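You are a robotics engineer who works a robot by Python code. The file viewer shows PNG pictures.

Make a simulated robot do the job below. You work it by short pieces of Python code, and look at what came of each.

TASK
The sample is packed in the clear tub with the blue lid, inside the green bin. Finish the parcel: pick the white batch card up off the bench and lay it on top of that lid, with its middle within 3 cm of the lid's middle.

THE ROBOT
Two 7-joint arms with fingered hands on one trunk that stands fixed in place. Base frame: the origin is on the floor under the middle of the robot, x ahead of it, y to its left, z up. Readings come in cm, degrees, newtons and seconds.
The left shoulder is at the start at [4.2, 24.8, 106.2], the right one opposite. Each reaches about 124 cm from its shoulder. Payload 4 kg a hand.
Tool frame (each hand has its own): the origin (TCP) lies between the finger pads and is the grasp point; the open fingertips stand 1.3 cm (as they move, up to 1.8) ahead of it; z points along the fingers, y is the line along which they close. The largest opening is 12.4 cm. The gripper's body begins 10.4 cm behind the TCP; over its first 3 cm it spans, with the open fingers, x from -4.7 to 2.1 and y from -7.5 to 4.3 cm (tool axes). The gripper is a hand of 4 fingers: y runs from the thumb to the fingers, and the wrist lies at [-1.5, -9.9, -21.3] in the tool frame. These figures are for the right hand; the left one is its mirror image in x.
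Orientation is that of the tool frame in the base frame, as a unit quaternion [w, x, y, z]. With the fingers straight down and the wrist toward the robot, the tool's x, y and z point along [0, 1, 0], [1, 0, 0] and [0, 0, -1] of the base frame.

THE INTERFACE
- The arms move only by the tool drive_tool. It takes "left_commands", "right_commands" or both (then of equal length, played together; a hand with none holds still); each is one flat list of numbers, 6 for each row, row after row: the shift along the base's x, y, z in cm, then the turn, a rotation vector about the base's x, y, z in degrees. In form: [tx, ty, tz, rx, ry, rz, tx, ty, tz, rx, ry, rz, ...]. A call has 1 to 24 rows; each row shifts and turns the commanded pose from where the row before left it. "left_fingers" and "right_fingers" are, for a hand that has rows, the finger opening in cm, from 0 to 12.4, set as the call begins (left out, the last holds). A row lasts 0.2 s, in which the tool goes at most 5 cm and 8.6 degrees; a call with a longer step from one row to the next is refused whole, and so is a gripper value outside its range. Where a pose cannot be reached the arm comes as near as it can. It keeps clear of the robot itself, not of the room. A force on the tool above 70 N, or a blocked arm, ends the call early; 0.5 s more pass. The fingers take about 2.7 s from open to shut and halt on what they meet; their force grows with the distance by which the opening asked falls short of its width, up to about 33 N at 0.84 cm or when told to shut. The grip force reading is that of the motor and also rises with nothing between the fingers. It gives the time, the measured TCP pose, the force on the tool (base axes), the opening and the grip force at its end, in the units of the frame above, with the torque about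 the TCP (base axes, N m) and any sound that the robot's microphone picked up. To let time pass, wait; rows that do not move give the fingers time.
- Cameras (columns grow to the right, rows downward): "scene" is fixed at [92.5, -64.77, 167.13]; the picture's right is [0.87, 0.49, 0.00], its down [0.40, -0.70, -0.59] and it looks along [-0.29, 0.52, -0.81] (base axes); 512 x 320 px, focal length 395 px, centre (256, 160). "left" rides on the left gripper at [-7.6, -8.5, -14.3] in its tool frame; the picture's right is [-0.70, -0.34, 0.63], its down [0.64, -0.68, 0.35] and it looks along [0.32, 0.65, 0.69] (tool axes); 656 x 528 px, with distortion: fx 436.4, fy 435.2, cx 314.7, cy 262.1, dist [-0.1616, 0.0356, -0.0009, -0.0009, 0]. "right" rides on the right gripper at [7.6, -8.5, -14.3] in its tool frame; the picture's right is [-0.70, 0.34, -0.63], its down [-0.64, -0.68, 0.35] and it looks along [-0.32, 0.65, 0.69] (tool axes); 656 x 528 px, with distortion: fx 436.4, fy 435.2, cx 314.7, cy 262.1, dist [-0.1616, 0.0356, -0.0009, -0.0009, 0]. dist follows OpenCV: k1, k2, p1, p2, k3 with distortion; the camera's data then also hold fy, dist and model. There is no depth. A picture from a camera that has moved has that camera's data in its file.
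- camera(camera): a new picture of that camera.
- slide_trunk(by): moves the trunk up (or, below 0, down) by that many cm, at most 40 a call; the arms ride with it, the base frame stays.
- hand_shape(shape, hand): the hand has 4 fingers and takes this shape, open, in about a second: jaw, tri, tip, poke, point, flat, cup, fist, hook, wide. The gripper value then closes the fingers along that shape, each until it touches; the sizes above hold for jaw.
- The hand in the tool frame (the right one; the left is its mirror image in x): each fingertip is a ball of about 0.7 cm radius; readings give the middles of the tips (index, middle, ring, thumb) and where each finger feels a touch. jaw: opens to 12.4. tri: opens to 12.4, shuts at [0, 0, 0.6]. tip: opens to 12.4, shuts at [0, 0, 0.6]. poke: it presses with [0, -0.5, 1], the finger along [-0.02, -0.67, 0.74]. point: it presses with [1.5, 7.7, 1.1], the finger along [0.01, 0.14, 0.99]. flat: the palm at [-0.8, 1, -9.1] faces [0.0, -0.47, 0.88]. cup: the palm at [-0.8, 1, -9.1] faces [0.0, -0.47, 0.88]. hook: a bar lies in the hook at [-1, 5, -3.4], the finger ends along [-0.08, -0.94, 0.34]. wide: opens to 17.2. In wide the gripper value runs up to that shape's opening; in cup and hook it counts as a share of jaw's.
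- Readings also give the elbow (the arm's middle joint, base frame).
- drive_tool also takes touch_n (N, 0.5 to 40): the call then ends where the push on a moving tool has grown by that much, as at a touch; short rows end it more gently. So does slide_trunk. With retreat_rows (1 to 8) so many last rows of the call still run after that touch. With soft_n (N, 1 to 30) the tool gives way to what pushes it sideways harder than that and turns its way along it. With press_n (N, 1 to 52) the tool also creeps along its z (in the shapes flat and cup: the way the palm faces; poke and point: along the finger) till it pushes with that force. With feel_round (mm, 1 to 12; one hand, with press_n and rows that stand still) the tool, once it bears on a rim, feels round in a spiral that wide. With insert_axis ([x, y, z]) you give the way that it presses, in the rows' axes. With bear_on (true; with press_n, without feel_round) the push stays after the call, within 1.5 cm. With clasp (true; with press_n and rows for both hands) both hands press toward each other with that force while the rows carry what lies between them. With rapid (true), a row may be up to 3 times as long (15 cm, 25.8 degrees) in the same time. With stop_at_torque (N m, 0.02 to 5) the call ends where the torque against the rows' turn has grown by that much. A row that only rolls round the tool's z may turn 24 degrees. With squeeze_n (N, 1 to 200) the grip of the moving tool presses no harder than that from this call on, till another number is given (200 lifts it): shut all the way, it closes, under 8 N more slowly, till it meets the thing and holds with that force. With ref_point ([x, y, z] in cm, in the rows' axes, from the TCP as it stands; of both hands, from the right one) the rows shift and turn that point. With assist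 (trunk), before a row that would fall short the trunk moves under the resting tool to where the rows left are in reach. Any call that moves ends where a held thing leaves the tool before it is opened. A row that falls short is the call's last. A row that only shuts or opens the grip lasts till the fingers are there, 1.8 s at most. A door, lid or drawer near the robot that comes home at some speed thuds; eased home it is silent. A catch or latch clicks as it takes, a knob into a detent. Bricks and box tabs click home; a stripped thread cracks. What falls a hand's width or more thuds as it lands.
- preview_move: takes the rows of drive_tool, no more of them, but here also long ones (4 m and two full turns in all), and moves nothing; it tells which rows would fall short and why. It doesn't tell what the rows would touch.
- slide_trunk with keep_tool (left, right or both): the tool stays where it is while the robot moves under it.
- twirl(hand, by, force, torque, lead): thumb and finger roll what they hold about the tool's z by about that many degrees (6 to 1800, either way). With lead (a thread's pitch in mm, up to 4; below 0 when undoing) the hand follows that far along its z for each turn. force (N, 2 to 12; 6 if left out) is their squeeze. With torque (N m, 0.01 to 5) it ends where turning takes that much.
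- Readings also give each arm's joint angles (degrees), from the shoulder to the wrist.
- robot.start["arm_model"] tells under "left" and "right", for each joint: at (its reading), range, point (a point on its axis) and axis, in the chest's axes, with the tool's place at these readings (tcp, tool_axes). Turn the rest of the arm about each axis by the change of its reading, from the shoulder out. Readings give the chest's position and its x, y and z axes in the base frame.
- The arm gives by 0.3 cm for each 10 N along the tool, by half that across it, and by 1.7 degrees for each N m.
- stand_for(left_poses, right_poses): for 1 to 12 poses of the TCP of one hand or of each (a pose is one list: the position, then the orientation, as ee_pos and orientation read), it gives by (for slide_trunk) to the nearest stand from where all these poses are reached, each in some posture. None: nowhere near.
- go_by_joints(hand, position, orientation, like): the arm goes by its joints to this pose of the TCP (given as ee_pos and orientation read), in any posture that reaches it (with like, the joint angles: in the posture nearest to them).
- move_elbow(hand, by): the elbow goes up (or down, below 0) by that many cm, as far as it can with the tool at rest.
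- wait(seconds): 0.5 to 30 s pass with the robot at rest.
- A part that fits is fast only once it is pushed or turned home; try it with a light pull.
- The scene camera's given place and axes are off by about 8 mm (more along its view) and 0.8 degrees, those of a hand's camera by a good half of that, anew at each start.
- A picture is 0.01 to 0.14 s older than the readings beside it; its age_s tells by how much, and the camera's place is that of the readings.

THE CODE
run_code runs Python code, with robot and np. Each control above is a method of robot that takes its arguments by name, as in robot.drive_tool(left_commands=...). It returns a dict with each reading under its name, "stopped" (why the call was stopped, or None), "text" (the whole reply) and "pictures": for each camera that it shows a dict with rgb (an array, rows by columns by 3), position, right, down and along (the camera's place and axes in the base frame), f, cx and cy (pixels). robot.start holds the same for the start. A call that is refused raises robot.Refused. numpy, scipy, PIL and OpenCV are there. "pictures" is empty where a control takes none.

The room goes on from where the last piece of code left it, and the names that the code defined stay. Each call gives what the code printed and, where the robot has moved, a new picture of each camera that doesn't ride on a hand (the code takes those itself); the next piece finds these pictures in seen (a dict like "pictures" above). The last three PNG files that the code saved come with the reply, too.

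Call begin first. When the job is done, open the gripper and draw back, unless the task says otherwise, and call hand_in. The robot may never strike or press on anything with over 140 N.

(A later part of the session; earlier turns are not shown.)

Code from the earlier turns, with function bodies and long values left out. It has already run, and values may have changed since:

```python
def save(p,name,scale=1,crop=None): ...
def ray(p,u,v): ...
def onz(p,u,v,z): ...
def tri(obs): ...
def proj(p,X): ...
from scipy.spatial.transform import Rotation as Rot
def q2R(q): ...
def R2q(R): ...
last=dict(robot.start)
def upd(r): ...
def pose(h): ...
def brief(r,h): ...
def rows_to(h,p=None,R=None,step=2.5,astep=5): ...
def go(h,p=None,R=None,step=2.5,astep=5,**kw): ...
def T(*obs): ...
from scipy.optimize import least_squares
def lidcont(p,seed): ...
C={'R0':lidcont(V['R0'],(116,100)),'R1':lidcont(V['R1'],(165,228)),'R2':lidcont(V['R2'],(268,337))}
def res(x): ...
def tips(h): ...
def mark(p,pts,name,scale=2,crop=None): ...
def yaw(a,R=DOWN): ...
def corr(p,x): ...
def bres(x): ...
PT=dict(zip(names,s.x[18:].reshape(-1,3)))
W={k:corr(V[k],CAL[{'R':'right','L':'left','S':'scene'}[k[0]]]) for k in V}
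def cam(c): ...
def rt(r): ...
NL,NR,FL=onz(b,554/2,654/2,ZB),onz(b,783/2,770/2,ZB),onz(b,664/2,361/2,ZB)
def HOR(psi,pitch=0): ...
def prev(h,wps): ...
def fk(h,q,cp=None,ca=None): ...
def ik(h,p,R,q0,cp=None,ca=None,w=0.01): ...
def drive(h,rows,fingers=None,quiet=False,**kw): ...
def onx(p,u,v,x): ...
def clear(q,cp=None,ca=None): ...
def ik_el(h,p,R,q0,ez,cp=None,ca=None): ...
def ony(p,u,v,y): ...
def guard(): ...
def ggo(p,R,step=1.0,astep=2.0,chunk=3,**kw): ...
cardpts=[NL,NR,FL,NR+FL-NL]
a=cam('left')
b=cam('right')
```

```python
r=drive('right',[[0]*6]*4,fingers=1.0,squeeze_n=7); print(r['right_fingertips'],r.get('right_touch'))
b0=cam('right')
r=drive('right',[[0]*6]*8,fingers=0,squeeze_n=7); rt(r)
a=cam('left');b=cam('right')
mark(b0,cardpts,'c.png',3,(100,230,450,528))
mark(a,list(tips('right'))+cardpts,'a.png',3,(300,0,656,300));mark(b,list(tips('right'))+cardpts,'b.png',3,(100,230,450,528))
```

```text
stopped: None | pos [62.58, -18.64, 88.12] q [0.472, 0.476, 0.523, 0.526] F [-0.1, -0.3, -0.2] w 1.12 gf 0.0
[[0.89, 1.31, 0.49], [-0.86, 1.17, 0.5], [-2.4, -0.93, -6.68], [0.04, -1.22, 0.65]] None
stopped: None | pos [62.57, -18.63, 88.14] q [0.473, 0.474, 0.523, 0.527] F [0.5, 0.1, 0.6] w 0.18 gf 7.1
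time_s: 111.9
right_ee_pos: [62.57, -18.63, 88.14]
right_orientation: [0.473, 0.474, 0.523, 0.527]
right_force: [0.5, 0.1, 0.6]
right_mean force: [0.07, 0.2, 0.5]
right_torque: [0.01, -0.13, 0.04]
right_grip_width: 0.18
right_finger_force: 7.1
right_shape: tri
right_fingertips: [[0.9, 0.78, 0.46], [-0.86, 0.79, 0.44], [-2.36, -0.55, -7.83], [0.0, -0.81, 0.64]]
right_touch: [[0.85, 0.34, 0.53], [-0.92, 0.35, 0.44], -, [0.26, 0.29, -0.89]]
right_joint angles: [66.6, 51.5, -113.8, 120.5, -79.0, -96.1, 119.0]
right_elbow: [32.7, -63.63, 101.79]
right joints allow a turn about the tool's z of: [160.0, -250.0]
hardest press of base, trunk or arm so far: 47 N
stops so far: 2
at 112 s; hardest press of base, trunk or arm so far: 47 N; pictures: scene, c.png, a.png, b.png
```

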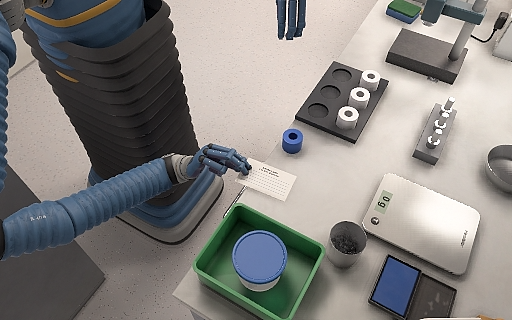

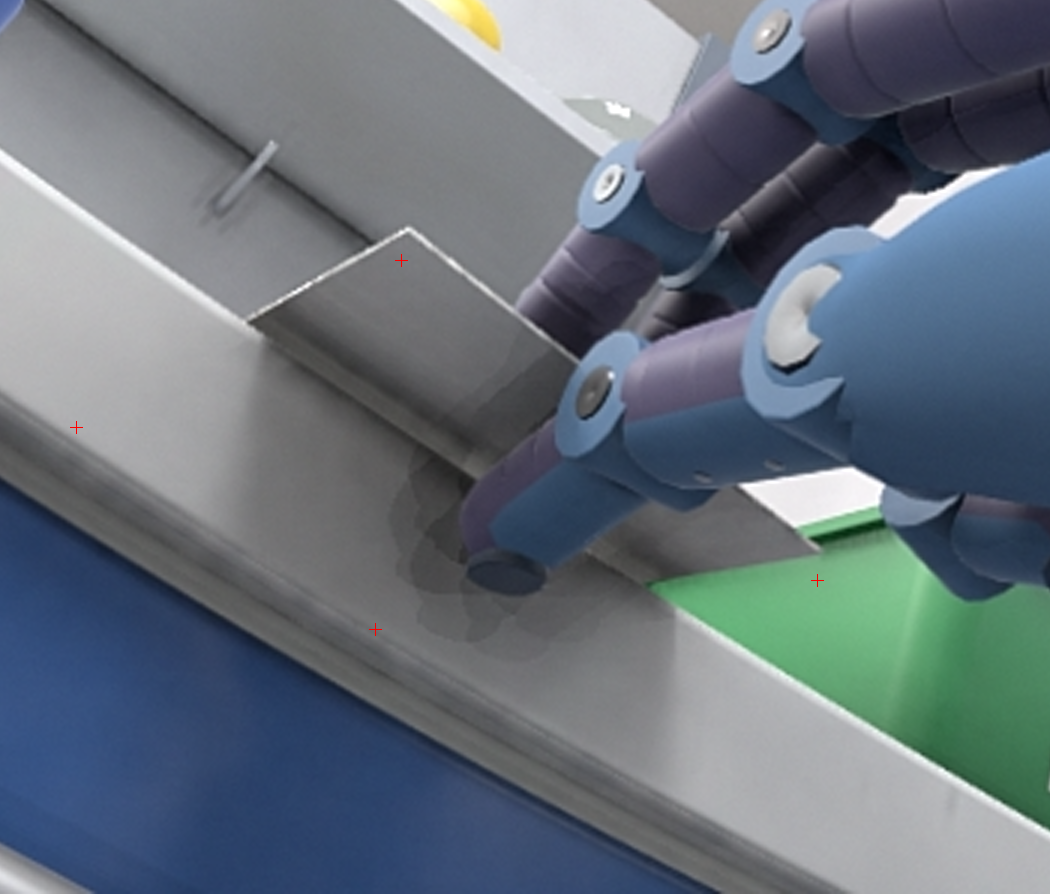

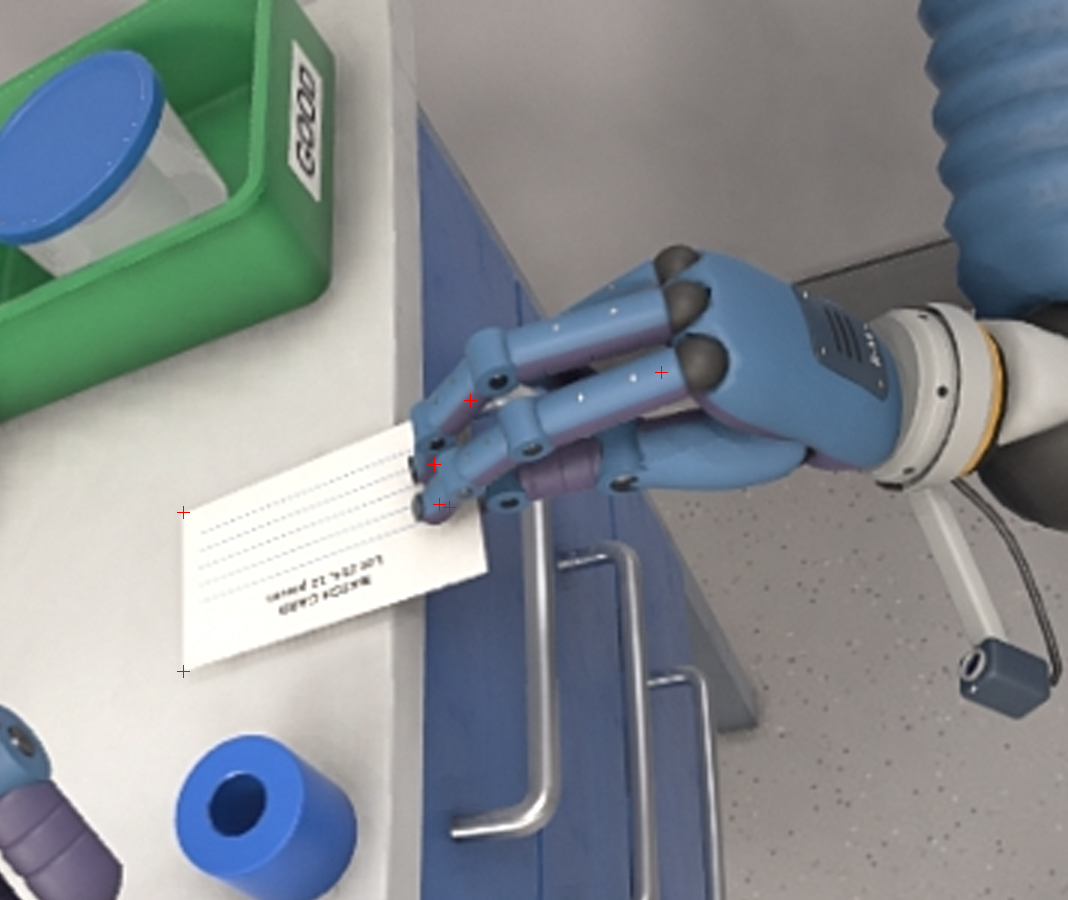

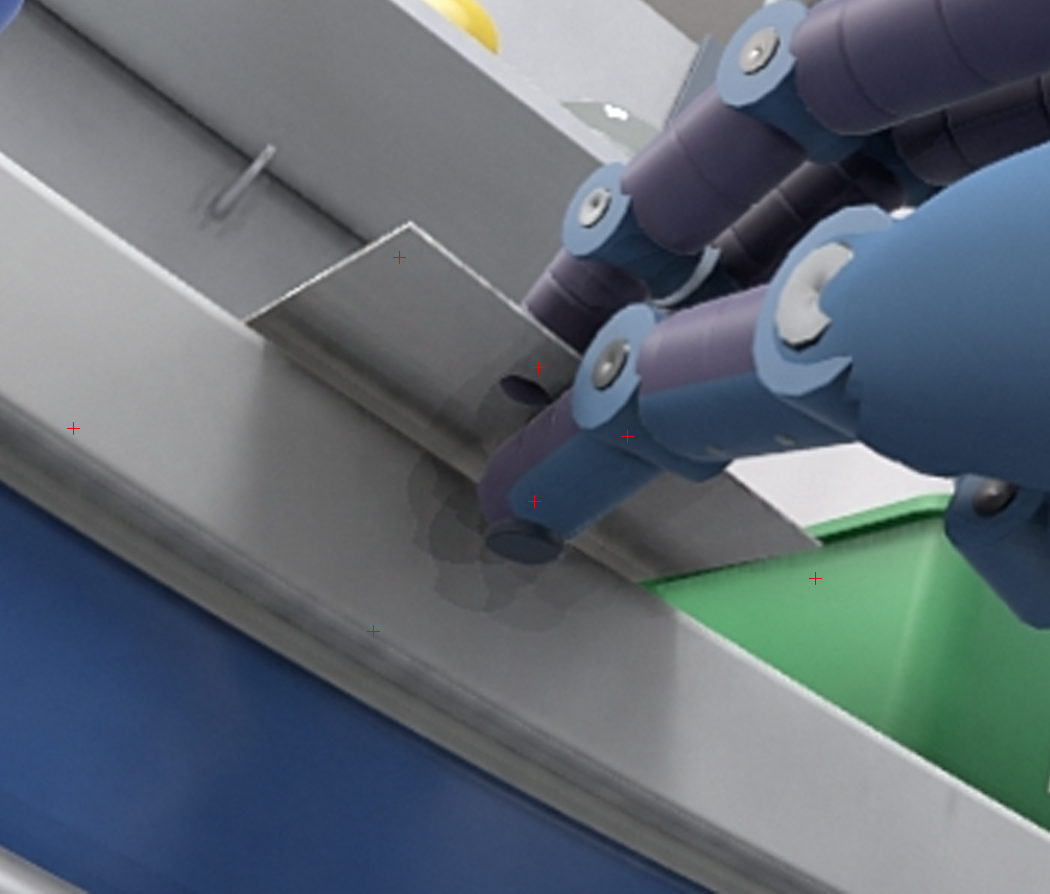

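```python
r=drive('right',[[0,0,0.2,0,0,0]]*10); print(r['right_fingertips'],r.get('right_touch'))
b0=cam('right')
r=drive('right',[[0,0,0.3,0,0,0]]*10); rt(r)
a=cam('left');b=cam('right')
mark(b0,cardpts,'c.png',3,(100,230,450,528))
mark(a,list(tips('right'))+cardpts,'a.png',3,(300,0,656,300));mark(b,list(tips('right'))+cardpts,'b.png',3,(100,230,450,528))
```

```text
stopped: None | pos [62.33, -18.64, 90.05] q [0.473, 0.475, 0.524, 0.526] F [0.1, -0.2, 0.5] w 0.01 gf 7.1
[[0.89, 0.63, 0.51], [-0.87, 0.72, 0.45], [-2.36, -0.55, -7.83], [0.0, -0.71, 0.57]] [[0.92, 0.21, 0.46], [-0.83, 0.17, 0.28], None, [0.12, 0.14, -0.46]]
stopped: None | pos [62.44, -18.63, 93.1] q [0.472, 0.475, 0.524, 0.526] F [-0.5, 0.1, 1.0] w 0.0 gf 7.0
time_s: 116.8
right_ee_pos: [62.44, -18.63, 93.1]
right_orientation: [0.472, 0.475, 0.524, 0.526]
right_force: [-0.5, 0.1, 1.0]
right_torque: [-0.02, -0.02, 0.01]
right_grip_width: 0.0
right_finger_force: 7.0
right_shape: tri
right_fingertips: [[0.89, 0.63, 0.51], [-0.91, 0.7, 0.51], [-2.36, -0.55, -7.83], [0.0, -0.71, 0.57]]
right_touch: [[0.74, 0.22, 0.41], [-0.84, 0.21, 0.31], -, [0.05, -0.03, 0.3]]
right_joint angles: [69.3, 53.9, -111.9, 125.3, -76.4, -93.5, 116.3]
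right_elbow: [32.03, -64.55, 104.41]
right joints allow a turn about the tool's z of: [160.0, -250.0]
hardest press of base, trunk or arm so far: 47 N
stops so far: 2
at 117 s; hardest press of base, trunk or arm so far: 47 N; pictures: scene, c.png, a.png, b.png
```

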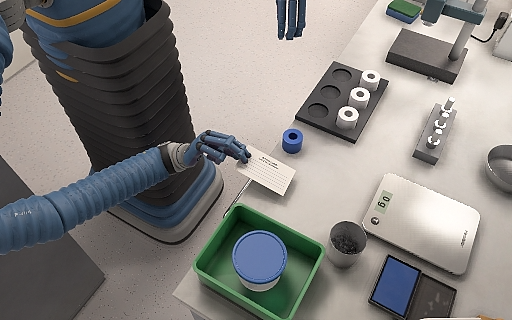

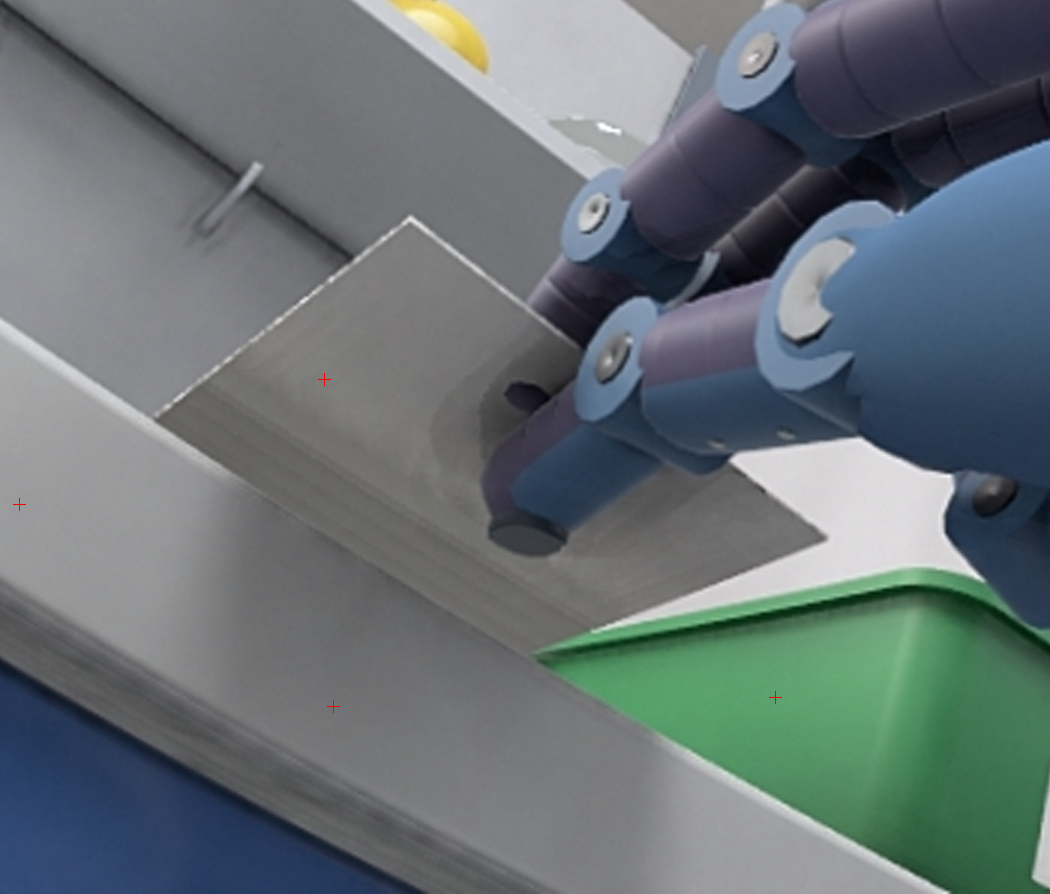

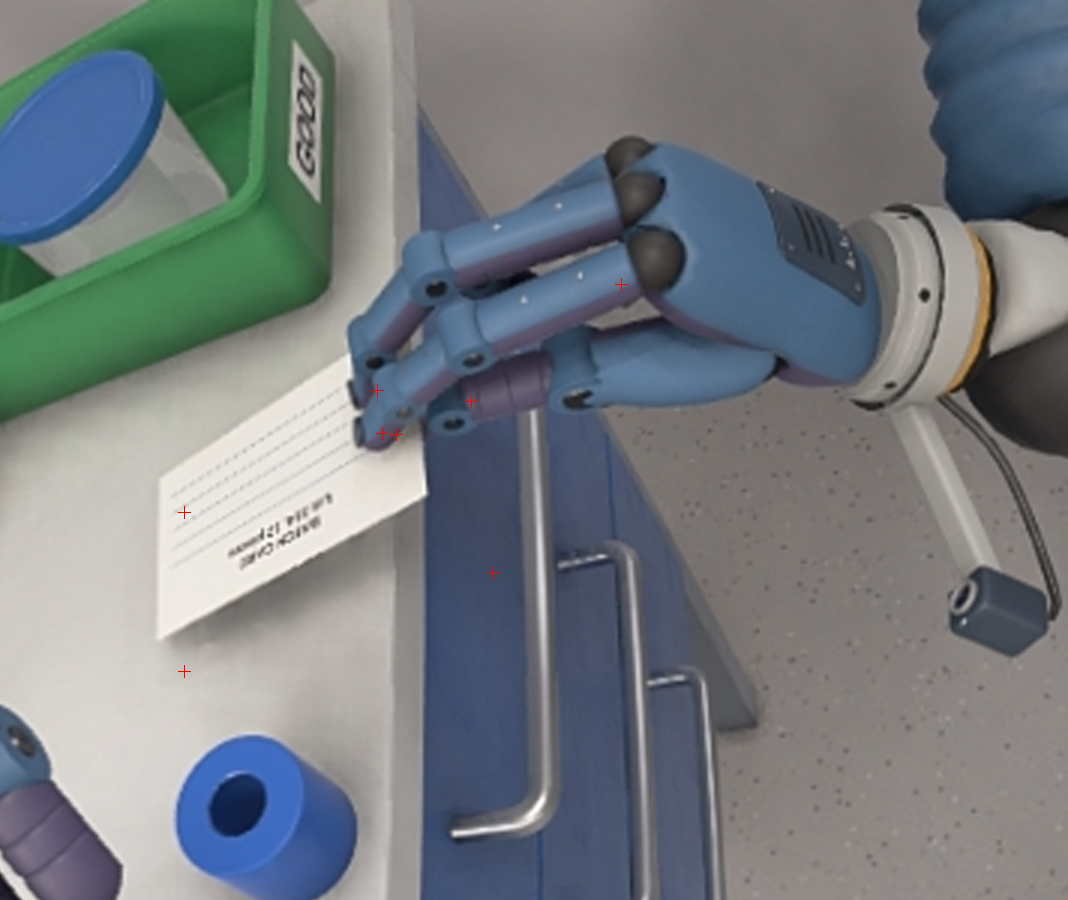

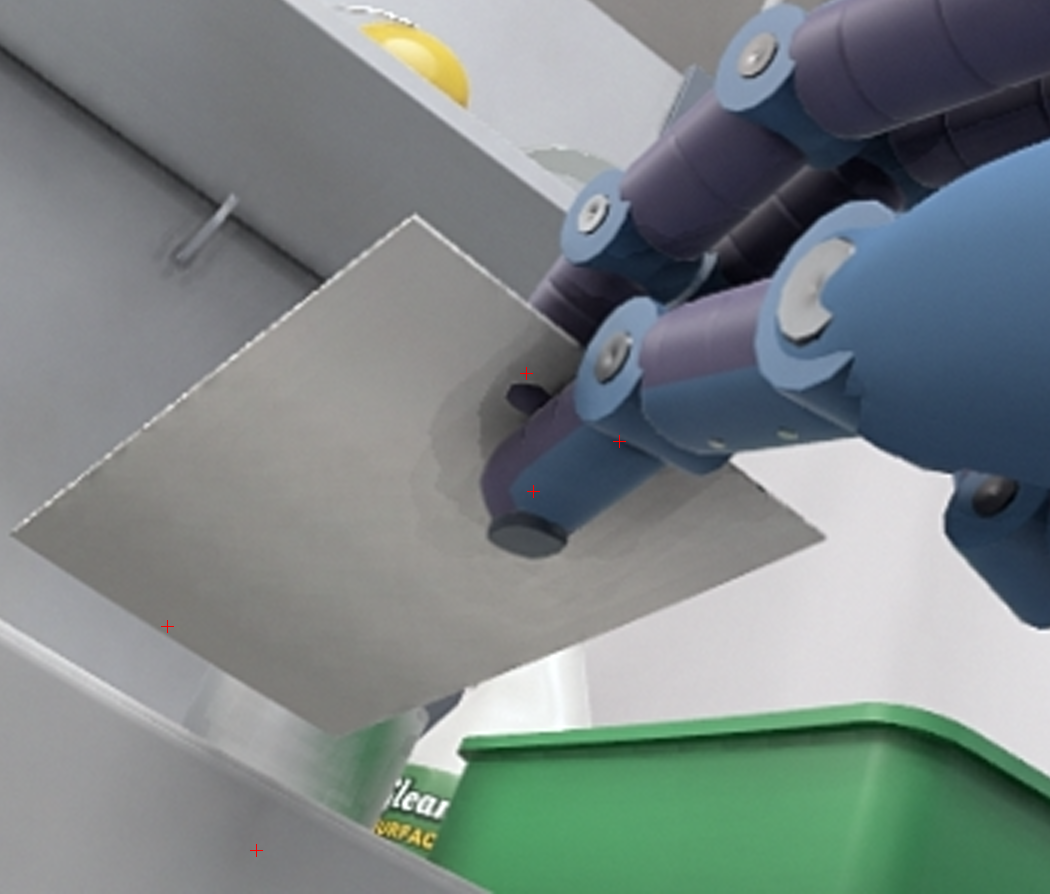

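```python
def LL(u,v): return (a,300+(u+.5)/3-.5,(v+.5)/3-.5)
def RR(u,v): return (b,100+(u+.5)/3-.5,230+(v+.5)/3-.5)
p0,R0=pose('right')
def tool(X): return R0.inv().apply(np.array(X)-p0)
for n,l,r_ in [('NL',(427,495),(414,215)),('FL',(158,640),(11,534)),('FR',(160,479),(335,737)),('tDIP',(453,422),(612,355)),('tIP',(577,397),(805,290)),('iDIP',(404,411),(594,212)),('iPIP',(473,359),(757,52))]:
    X,e=tri([LL(*l),RR(*r_)]);print(n,X.round(2),tool(X).round(2),np.round(e,2))
loc=np.array([[3.81,0,0],[3.81,0,12.7],[-3.81,0,12.7],[-3.81,0,0]])
def cf(x):
    Wp=p0+R0.apply(Rot.from_rotvec(x[3:],degrees=True).apply(loc)+x[:3]);o=[]
    for i,ob in [(0,LL(427,495)),(1,LL(158,640)),(2,LL(160,479)),(0,RR(414,215)),(1,RR(11,534)),(2,RR(335,737)),(3,RR(826,538))]:
        o+=list(proj(ob[0],Wp[i])-ob[1:])
    return o
s=least_squares(cf,[0,0,-1,10,0,0]);print(s.x.round(2),np.round(s.fun,1))
CT=Rot.from_rotvec(s.x[3:],degrees=True).apply(loc)+s.x[:3];print(CT.round(2))
```

```text
NL [ 61.26 -14.84  93.72] [ 3.89  0.6  -0.79] [0.05 0.05]
FL [ 73.71 -13.8   90.62] [ 3.63 -2.49 11.71] [0.06 0.06]
FR [ 74.38 -21.42  90.62] [-4.02 -2.45 11.59] [0.09 0.09]
tDIP [ 60.52 -17.71  93.29] [ 1.12  0.19 -1.82] [0.05 0.05]
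tIP [ 56.57 -17.67  92.76] [ 1.55 -0.36 -5.74] [0. 0.]
iDIP [ 61.26 -16.96  95.44] [ 1.8   2.33 -1.01] [0.03 0.03]
iPIP [ 58.36 -16.96  96.82] [ 2.1   3.71 -3.89] [0.05 0.05]
[ 0.03  0.62 -0.87 14.03 -1.01 -0.06] [ 0.2 -1.1  1.3 -1.2  1.5 -1.2  0.2  0.5  0.1 -0.6 -0.1 -0.1 -1.8 -0.4]
[[ 3.84  0.61 -0.8 ]
 [ 3.62 -2.47 11.51]
 [-4.   -2.45 11.38]
 [-3.78  0.63 -0.94]]
at 117 s; hardest press of base, trunk or arm so far: 47 N; pictures: none, as the robot has not moved
```

```python
for name,p,R in [('-8,0',[71,-37,102],HOR(-8,0)),('-8,5',[71,-37,98.5],HOR(-8,5)),('-8,40',[71.5,-37,96],HOR(-8,40)),('0,5',[71,-38,98.5],HOR(0,5)),('0,40',[71.5,-38,96],HOR(0,40))]:
    for ez in (101,105,109):
        q,e=ik_el('right',np.array(p),R,np.array(last['right_joint angles']),ez)
        print(name,ez,q.round(0),round(e,2),fk('right',q)[2][3].round(0),clear(q))
r=ggo([62.5,-18.6,102.5],HOR(6),step=0.8,chunk=6); print(r.get('right_touch'))
r=ggo([67,-30,102.5],HOR(-6),step=0.8,astep=1.5,chunk=4); print(r.get('right_touch'))
```

```text
-8,0 101 [ 41.  66. -64. 121. -71. -72. 116.] 0.0 [ 18. -71. 101.] (np.float64(14.7), np.float64(17.1))
-8,0 105 [ 54.  68. -79. 121. -69. -78. 118.] 0.0 [ 20. -71. 105.] (np.float64(18.9), np.float64(16.6))
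-8,0 109 [ 68.  68. -95. 121. -66. -83. 120.] 0.0 [ 23. -71. 109.] (np.float64(22.7), np.float64(16.5))
-8,5 101 [ 41.  66. -66. 121. -68. -72. 115.] 0.0 [ 18. -71. 101.] (np.float64(14.6), np.float64(17.1))
-8,5 105 [ 55.  68. -82. 121. -65. -77. 118.] 0.0 [ 20. -71. 105.] (np.float64(18.9), np.float64(16.6))
-8,5 109 [ 69.  68. -98. 121. -63. -83. 120.] 0.0 [ 23. -71. 109.] (np.float64(22.8), np.float64(16.6))
-8,40 101 [ 37.  67. -48. 127. -17. -61.  85.] 0.0 [ 17. -71. 101.] (np.float64(13.7), np.float64(16.7))
-8,40 105 [ 47.  69. -61. 127. -17. -62.  91.] 0.0 [ 18. -72. 105.] (np.float64(17.5), np.float64(15.7))
-8,40 109 [ 61.  71. -76. 127. -18. -64.  96.] 0.0 [ 19. -73. 109.] (np.float64(21.5), np.float64(15.2))
0,5 101 [ 34.  68. -57. 119. -73. -62. 125.] 0.0 [ 15. -72. 101.] (np.float64(12.4), np.float64(16.1))
0,5 105 [ 47.  71. -74. 119. -71. -68. 127.] 0.0 [ 17. -73. 105.] (np.float64(17.0), np.float64(15.4))
0,5 109 [ 64.  71. -93. 119. -69. -73. 129.] 0.0 [ 19. -73. 109.] (np.float64(21.5), np.float64(15.2))
0,40 101 [ 28.  69. -38. 126. -15. -47.  83.] 0.0 [ 14. -72. 101.] (np.float64(11.7), np.float64(15.7))
0,40 105 [ 38.  72. -50. 126. -17. -49.  90.] 0.0 [ 15. -73. 105.] (np.float64(15.7), np.float64(14.7))
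0,40 109 [ 53.  75. -67. 126. -19. -50.  97.] 0.0 [ 16. -74. 109.] (np.float64(19.8), np.float64(14.1))
   elbow [31.69, -65.53, 106.68] [23.7, 22.5]
   elbow [31.26, -66.84, 108.72] [24.5, 21.3]
stopped: None | pos [62.71, -18.85, 102.36] q [0.475, 0.474, 0.524, 0.524] F [0.0, 0.5, -0.7] w 0.0 gf 6.8
[[0.71, 0.24, 0.37], [-0.84, 0.26, 0.29], None, [0.05, 0.03, 0.28]]
   elbow [29.81, -67.6, 109.28] [24.4, 20.4]
   elbow [28.63, -68.67, 109.66] [24.3, 19.5]
   elbow [27.32, -69.29, 110.36] [24.5, 18.7]
   elbow [26.97, -69.86, 110.7] [24.6, 18.3]
stopped: None | pos [66.93, -29.72, 102.61] q [0.524, 0.523, 0.476, 0.474] F [-0.8, -0.9, -0.4] w 0.14 gf 6.6
[[0.77, 0.22, 0.2], [-0.89, 0.25, 0.29], None, [0.03, -0.11, 0.3]]
at 125 s; hardest press of base, trunk or arm so far: 47 N; pictures: scene
```

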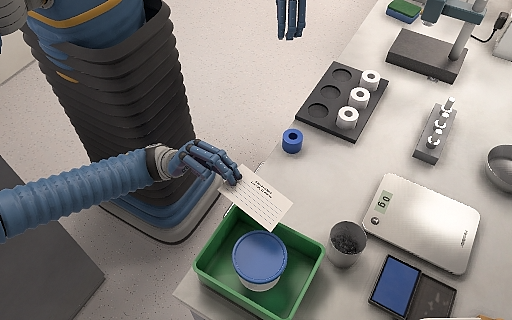

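```python
PSI=-6
LID=np.array([77.6,-37.9,95.3]); u_=np.array([np.cos(np.radians(PSI)),np.sin(np.radians(PSI)),0])
near=LID-7.0*u_
r=ggo([near[0]+0.8,near[1]-0.08,102],HOR(PSI,0),step=0.8,astep=1.5,chunk=4); print(r.get('right_touch'))
r=go('left',[66,-8,109],yaw(-70),step=1.5); print(r['left_elbow'])
r=upd(robot.wait(seconds=0.5))
a=cam('left');b=cam('right')
def circ(c,r,n=16): return [np.array(c)+r*np.array([np.cos(t),np.sin(t),0]) for t in np.arange(n)*2*np.pi/n]
def cardw():
    p,R=pose('right'); return list(p+R.apply(CT))
rim=[PT[k] for k in ['bFL','bFR','bNR','bNL']]
mark(a,circ(LID,5.35)+cardw()+rim,'a.png');mark(b,circ(LID,5.35)+cardw()+rim,'b.png')
```

```text
elbow [25.27, -70.65, 111.29] [24.6, 17.4]
   elbow [24.18, -71.46, 111.51] [24.8, 16.7]
   elbow [23.73, -71.72, 111.57] [24.8, 16.4]
stopped: None | pos [71.57, -37.25, 101.93] q [0.526, 0.524, 0.473, 0.475] F [1.2, 0.3, 0.5] w 0.14 gf 7.2
[[0.77, 0.14, 0.35], [-0.96, 0.2, 0.31], None, [-0.07, -0.09, 0.34]]
stopped: None | pos [65.97, -8.05, 108.76] q [0.0, 0.985, 0.174, 0.0] F [-0.5, 0.1, -0.6] w 4.06 gf 0.0
[49.96, 41.6, 106.2]
at 132 s; hardest press of base, trunk or arm so far: 47 N; pictures: scene, a.png, b.png
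```

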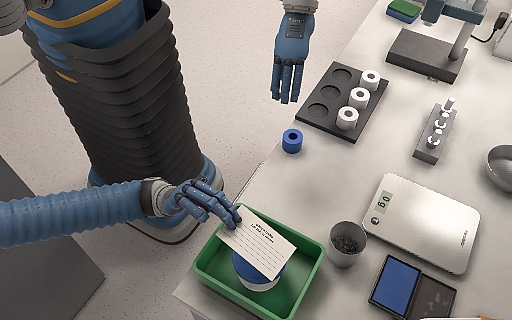

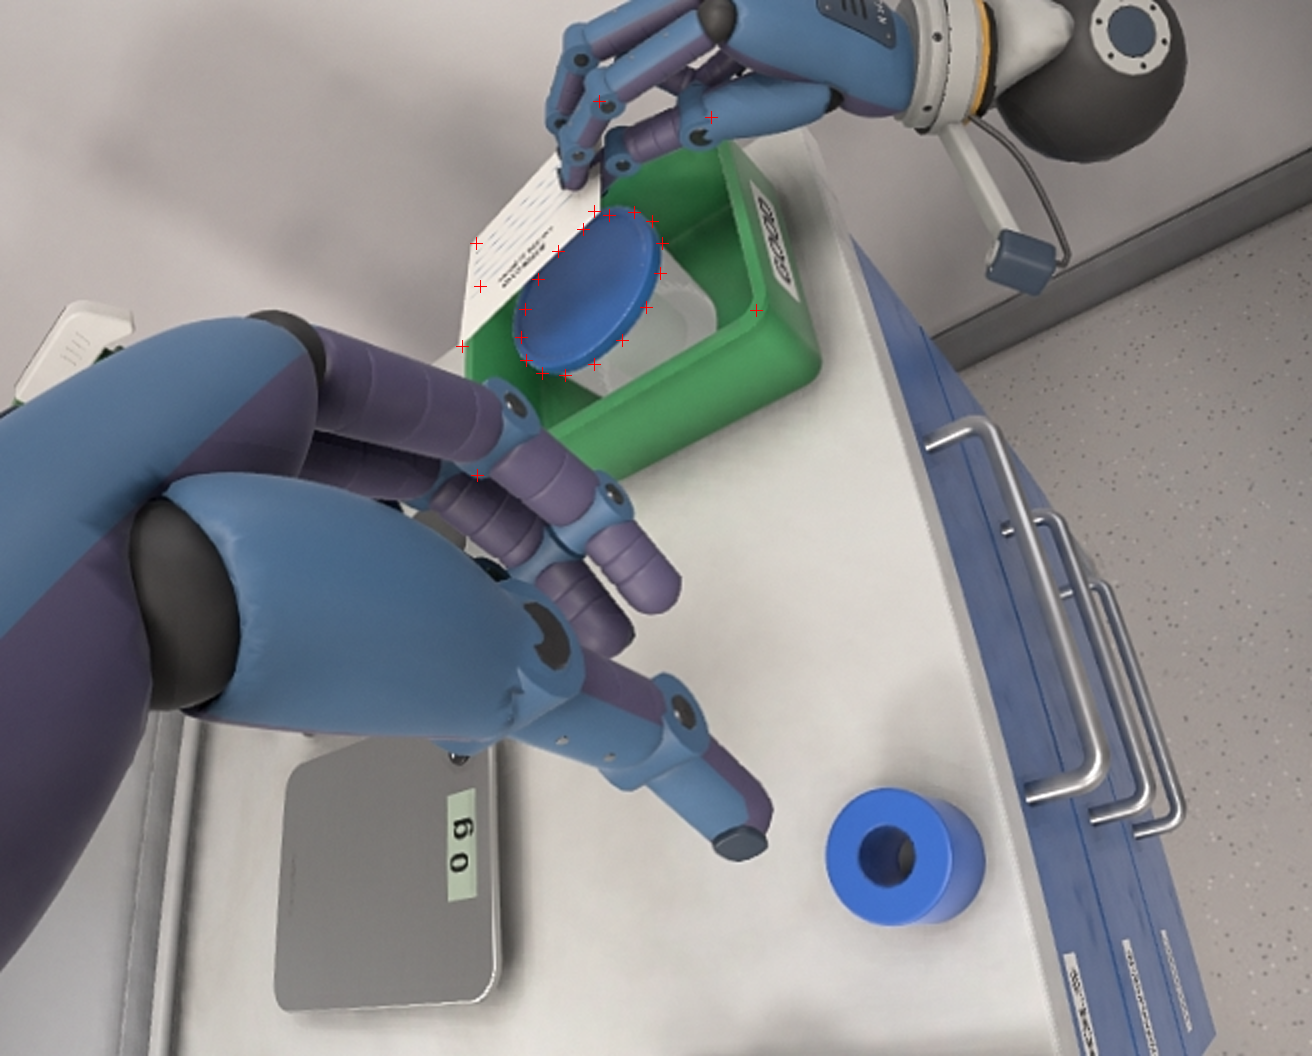

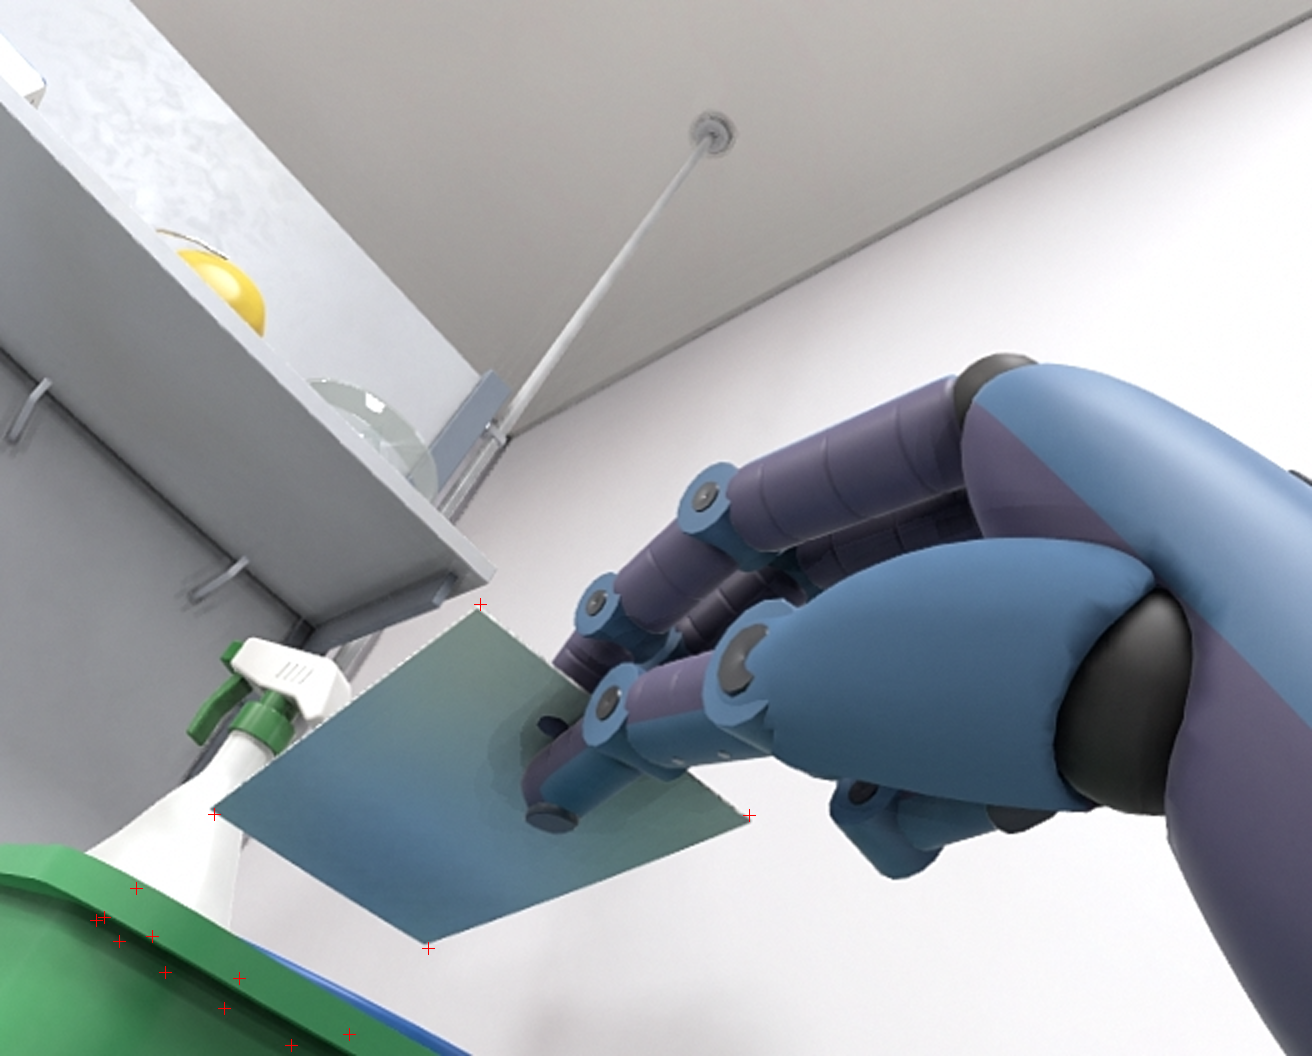

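```python
print(b['position'])
def oncyl(p,u,v,c,r):
    o,d=ray(p,u,v);oc=o[:2]-c[:2];A=d[:2]@d[:2];B_=2*oc@d[:2];C_=oc@oc-r*r;D=B_*B_-4*A*C_
    return None if D<0 else o+d*(-B_-np.sqrt(D))/(2*A)
for u,v in [(300,967),(350,992),(400,1018),(460,1049)]: print('lid top',oncyl(b,u/2,v/2,LID,5.2))
for u,v in [(150,888),(250,946),(400,1042)]: print('rim top',onx(b,u/2,v/2,67.5))
for u,v in [(150,935),(300,1027)]: print('rim low',onx(b,u/2,v/2,67.5))
CL=lidcont(a,(300,145))
RY={k:[ray(W[k],*map(float,uv)) for uv in c[::4]] for k,c in C.items()}
RY['L']=[ray(a,*map(float,uv)) for uv in CL[::2] if uv[1]>150 or uv[0]>310]
s2=least_squares(res,[78,-37,95,5.5],loss='soft_l1',f_scale=.1); print('lid',s2.x,np.std(s2.fun))
mark(a,circ([77.6,-37.9,96.0],5.2)+cardw()+rim,'a.png',4,(200,0,460,260))
```

```text
[ 58.19823107 -27.75978526  93.85120675]
lid top [ 73.40980062 -34.82067716  95.91745408]
lid top [ 72.91458791 -35.6445813   95.920967  ]
lid top [ 72.57336763 -36.56847193  95.92046802]
lid top [ 72.40005112 -37.87694223  95.94286348]
rim top [ 67.5        -30.26995392  94.98636841]
rim top [ 67.5        -31.47234733  95.03246654]
rim top [ 67.5       -33.5966966  94.9666134]
rim low [ 67.5        -30.52784822  94.62448018]
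rim low [ 67.5        -32.41104956  94.59971199]
lid [ 77.60406929 -37.87655829  95.58794922   5.35053615] 0.12737913127390263
at 132 s; hardest press of base, trunk or arm so far: 47 N; pictures: a.png
```

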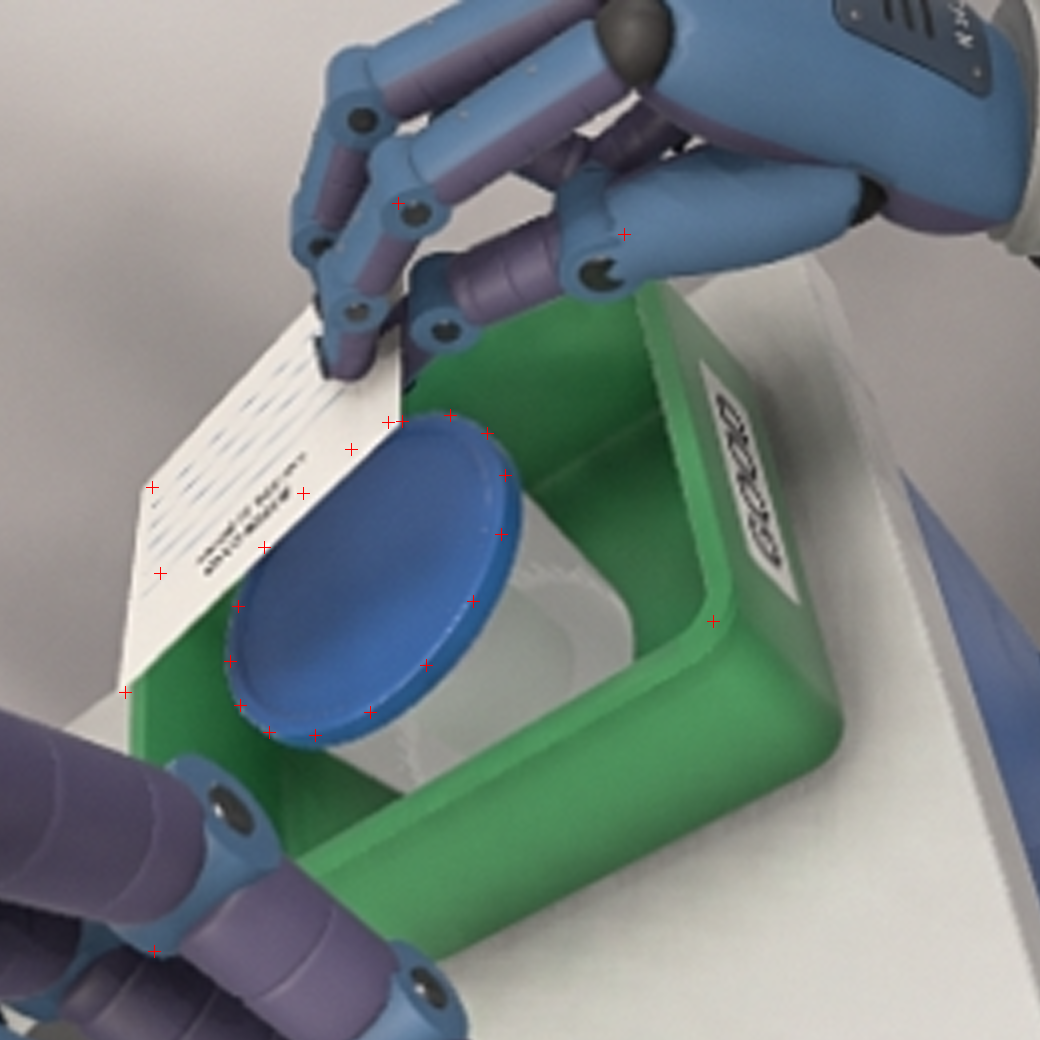

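```python
LID=np.array([77.6,-37.9,95.9])
def at(back,z,th,ref):
    R=HOR(PSI,th); c=LID-back*u_; c[2]=z
    return c-R.apply(ref),R
p,R=at(7.15,99.9,5,[0,0.62,-0.87]); print(p)
r=ggo(p,R,step=0.25,astep=0.5,chunk=12,touch_n=3); print(r.get('right_touch'))
r=upd(robot.wait(seconds=0.5)); print(r['right_mean force'],np.round(cardw(),2))
a=cam('left');b=cam('right')
mark(a,circ(LID,5.2)+cardw(),'a.png',4,(200,0,460,260));mark(b,cardw(),'b.png',3,(50,250,450,528))
```

```text
[ 71.29736948 -37.23756684  99.20653379]
   elbow [23.67, -71.92, 111.97] [24.7, 16.2]
stopped: None | pos [71.17, -37.13, 99.24] q [0.502, 0.547, 0.493, 0.454] F [0.3, 0.1, -0.2] w 0.0 gf 6.9
[[0.98, 0.21, 0.41], [-0.87, 0.24, 0.41], None, [0.09, -0.03, 0.24]]
[-0.42, -0.01, 0.04] [[ 70.83 -33.22  99.92]
 [ 82.76 -34.66  95.82]
 [ 81.85 -42.23  95.84]
 [ 69.92 -40.79  99.94]]
at 135 s; hardest press of base, trunk or arm so far: 47 N; pictures: scene, a.png, b.png
```

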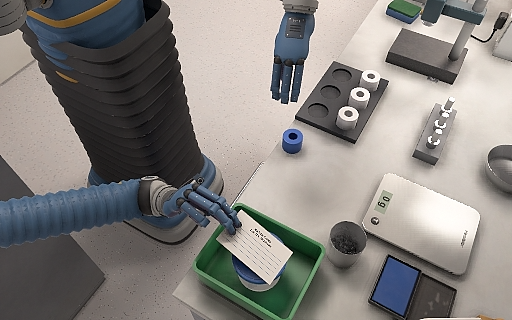

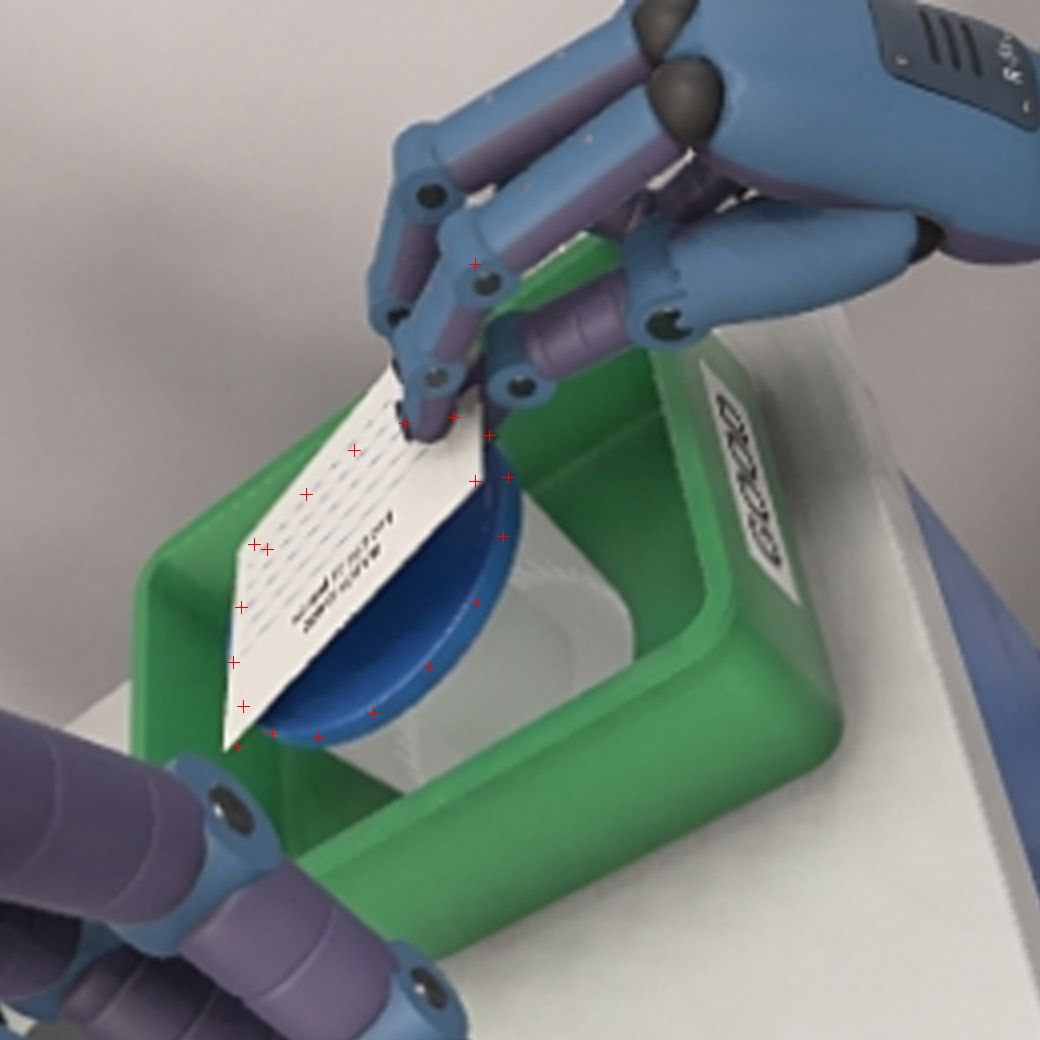

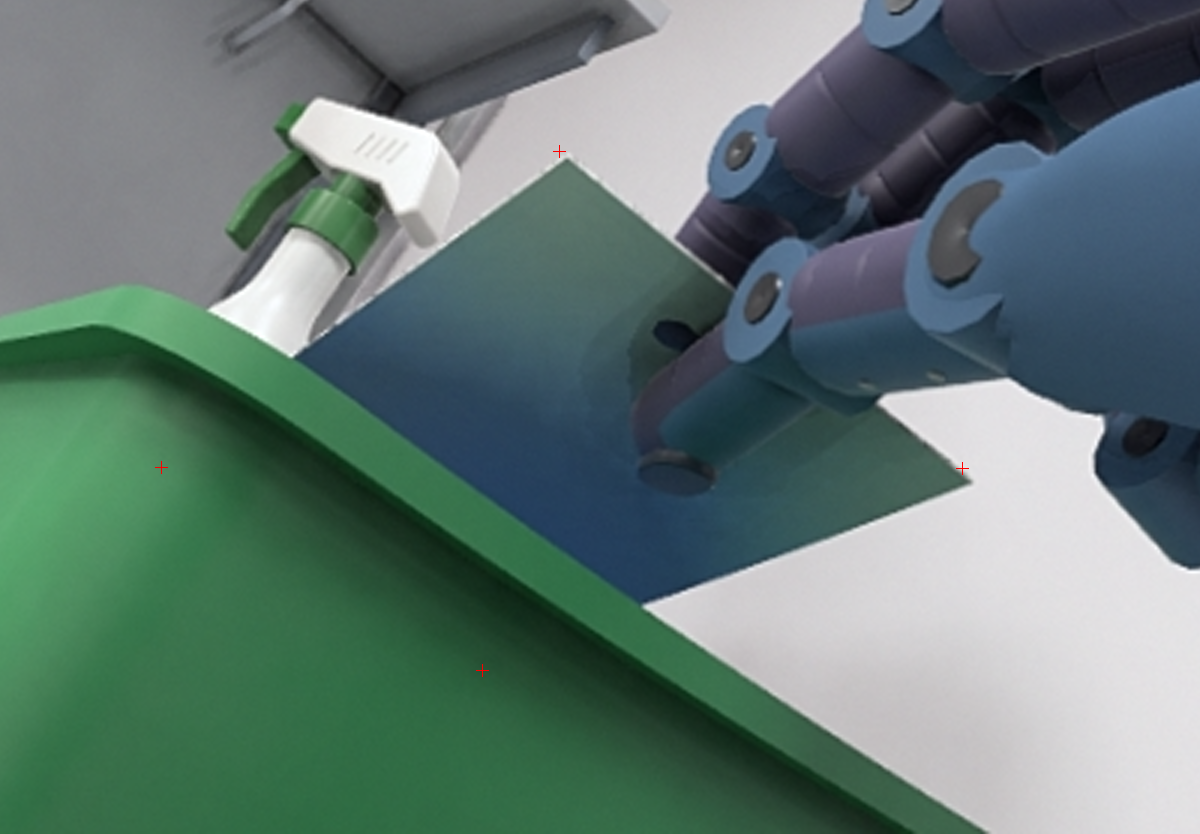

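```python
r=drive('right',[[0,0,-0.12,0,0,0]]*5,touch_n=3); print(r.get('right_touch'))
r=drive('right',[[0]*6]*4,fingers=0.7); print(r['right_fingertips'],r.get('right_touch'))
r=drive('right',[[0]*6]*3,fingers=1.3); print(r['right_fingertips'],r.get('right_touch'))
a=cam('left');b=cam('right');print(tips('right'))
mark(a,circ(LID,5.2),'a.png',4,(200,0,460,260));mark(b,cardw(),'b.png',3,(50,250,450,528))
```

```text
stopped: None | pos [71.16, -37.2, 98.61] q [0.503, 0.546, 0.493, 0.454] F [0.1, -1.3, 0.1] w 0.0 gf 6.7
[[0.86, 0.21, 0.38], [-0.89, 0.2, 0.37], None, [0.13, 0.03, 0.05]]
stopped: None | pos [71.17, -37.2, 98.6] q [0.502, 0.547, 0.493, 0.453] F [-0.3, -0.9, -1.2] w 0.57 gf 0.0
[[0.95, 1.14, 0.53], [-0.91, 1.1, 0.52], [-2.37, -1.04, -6.7], [0.04, -1.06, 0.69]] None
stopped: None | pos [71.17, -37.2, 98.6] q [0.502, 0.547, 0.493, 0.453] F [-0.3, -0.4, -0.4] w 1.18 gf 0.2
[[0.92, 1.37, 0.53], [-0.88, 1.44, 0.51], [-2.46, -1.15, -6.74], [0.03, -1.3, 0.74]] None
[[ 71.90590762 -36.35210073  99.92049491]
 [ 71.7065892  -38.14112928  99.99084425]
 [ 64.13946809 -38.94471985  98.02617625]
 [ 71.79654105 -37.23389101  97.24176669]]
at 140 s; hardest press of base, trunk or arm so far: 47 N; pictures: scene, a.png, b.png
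```

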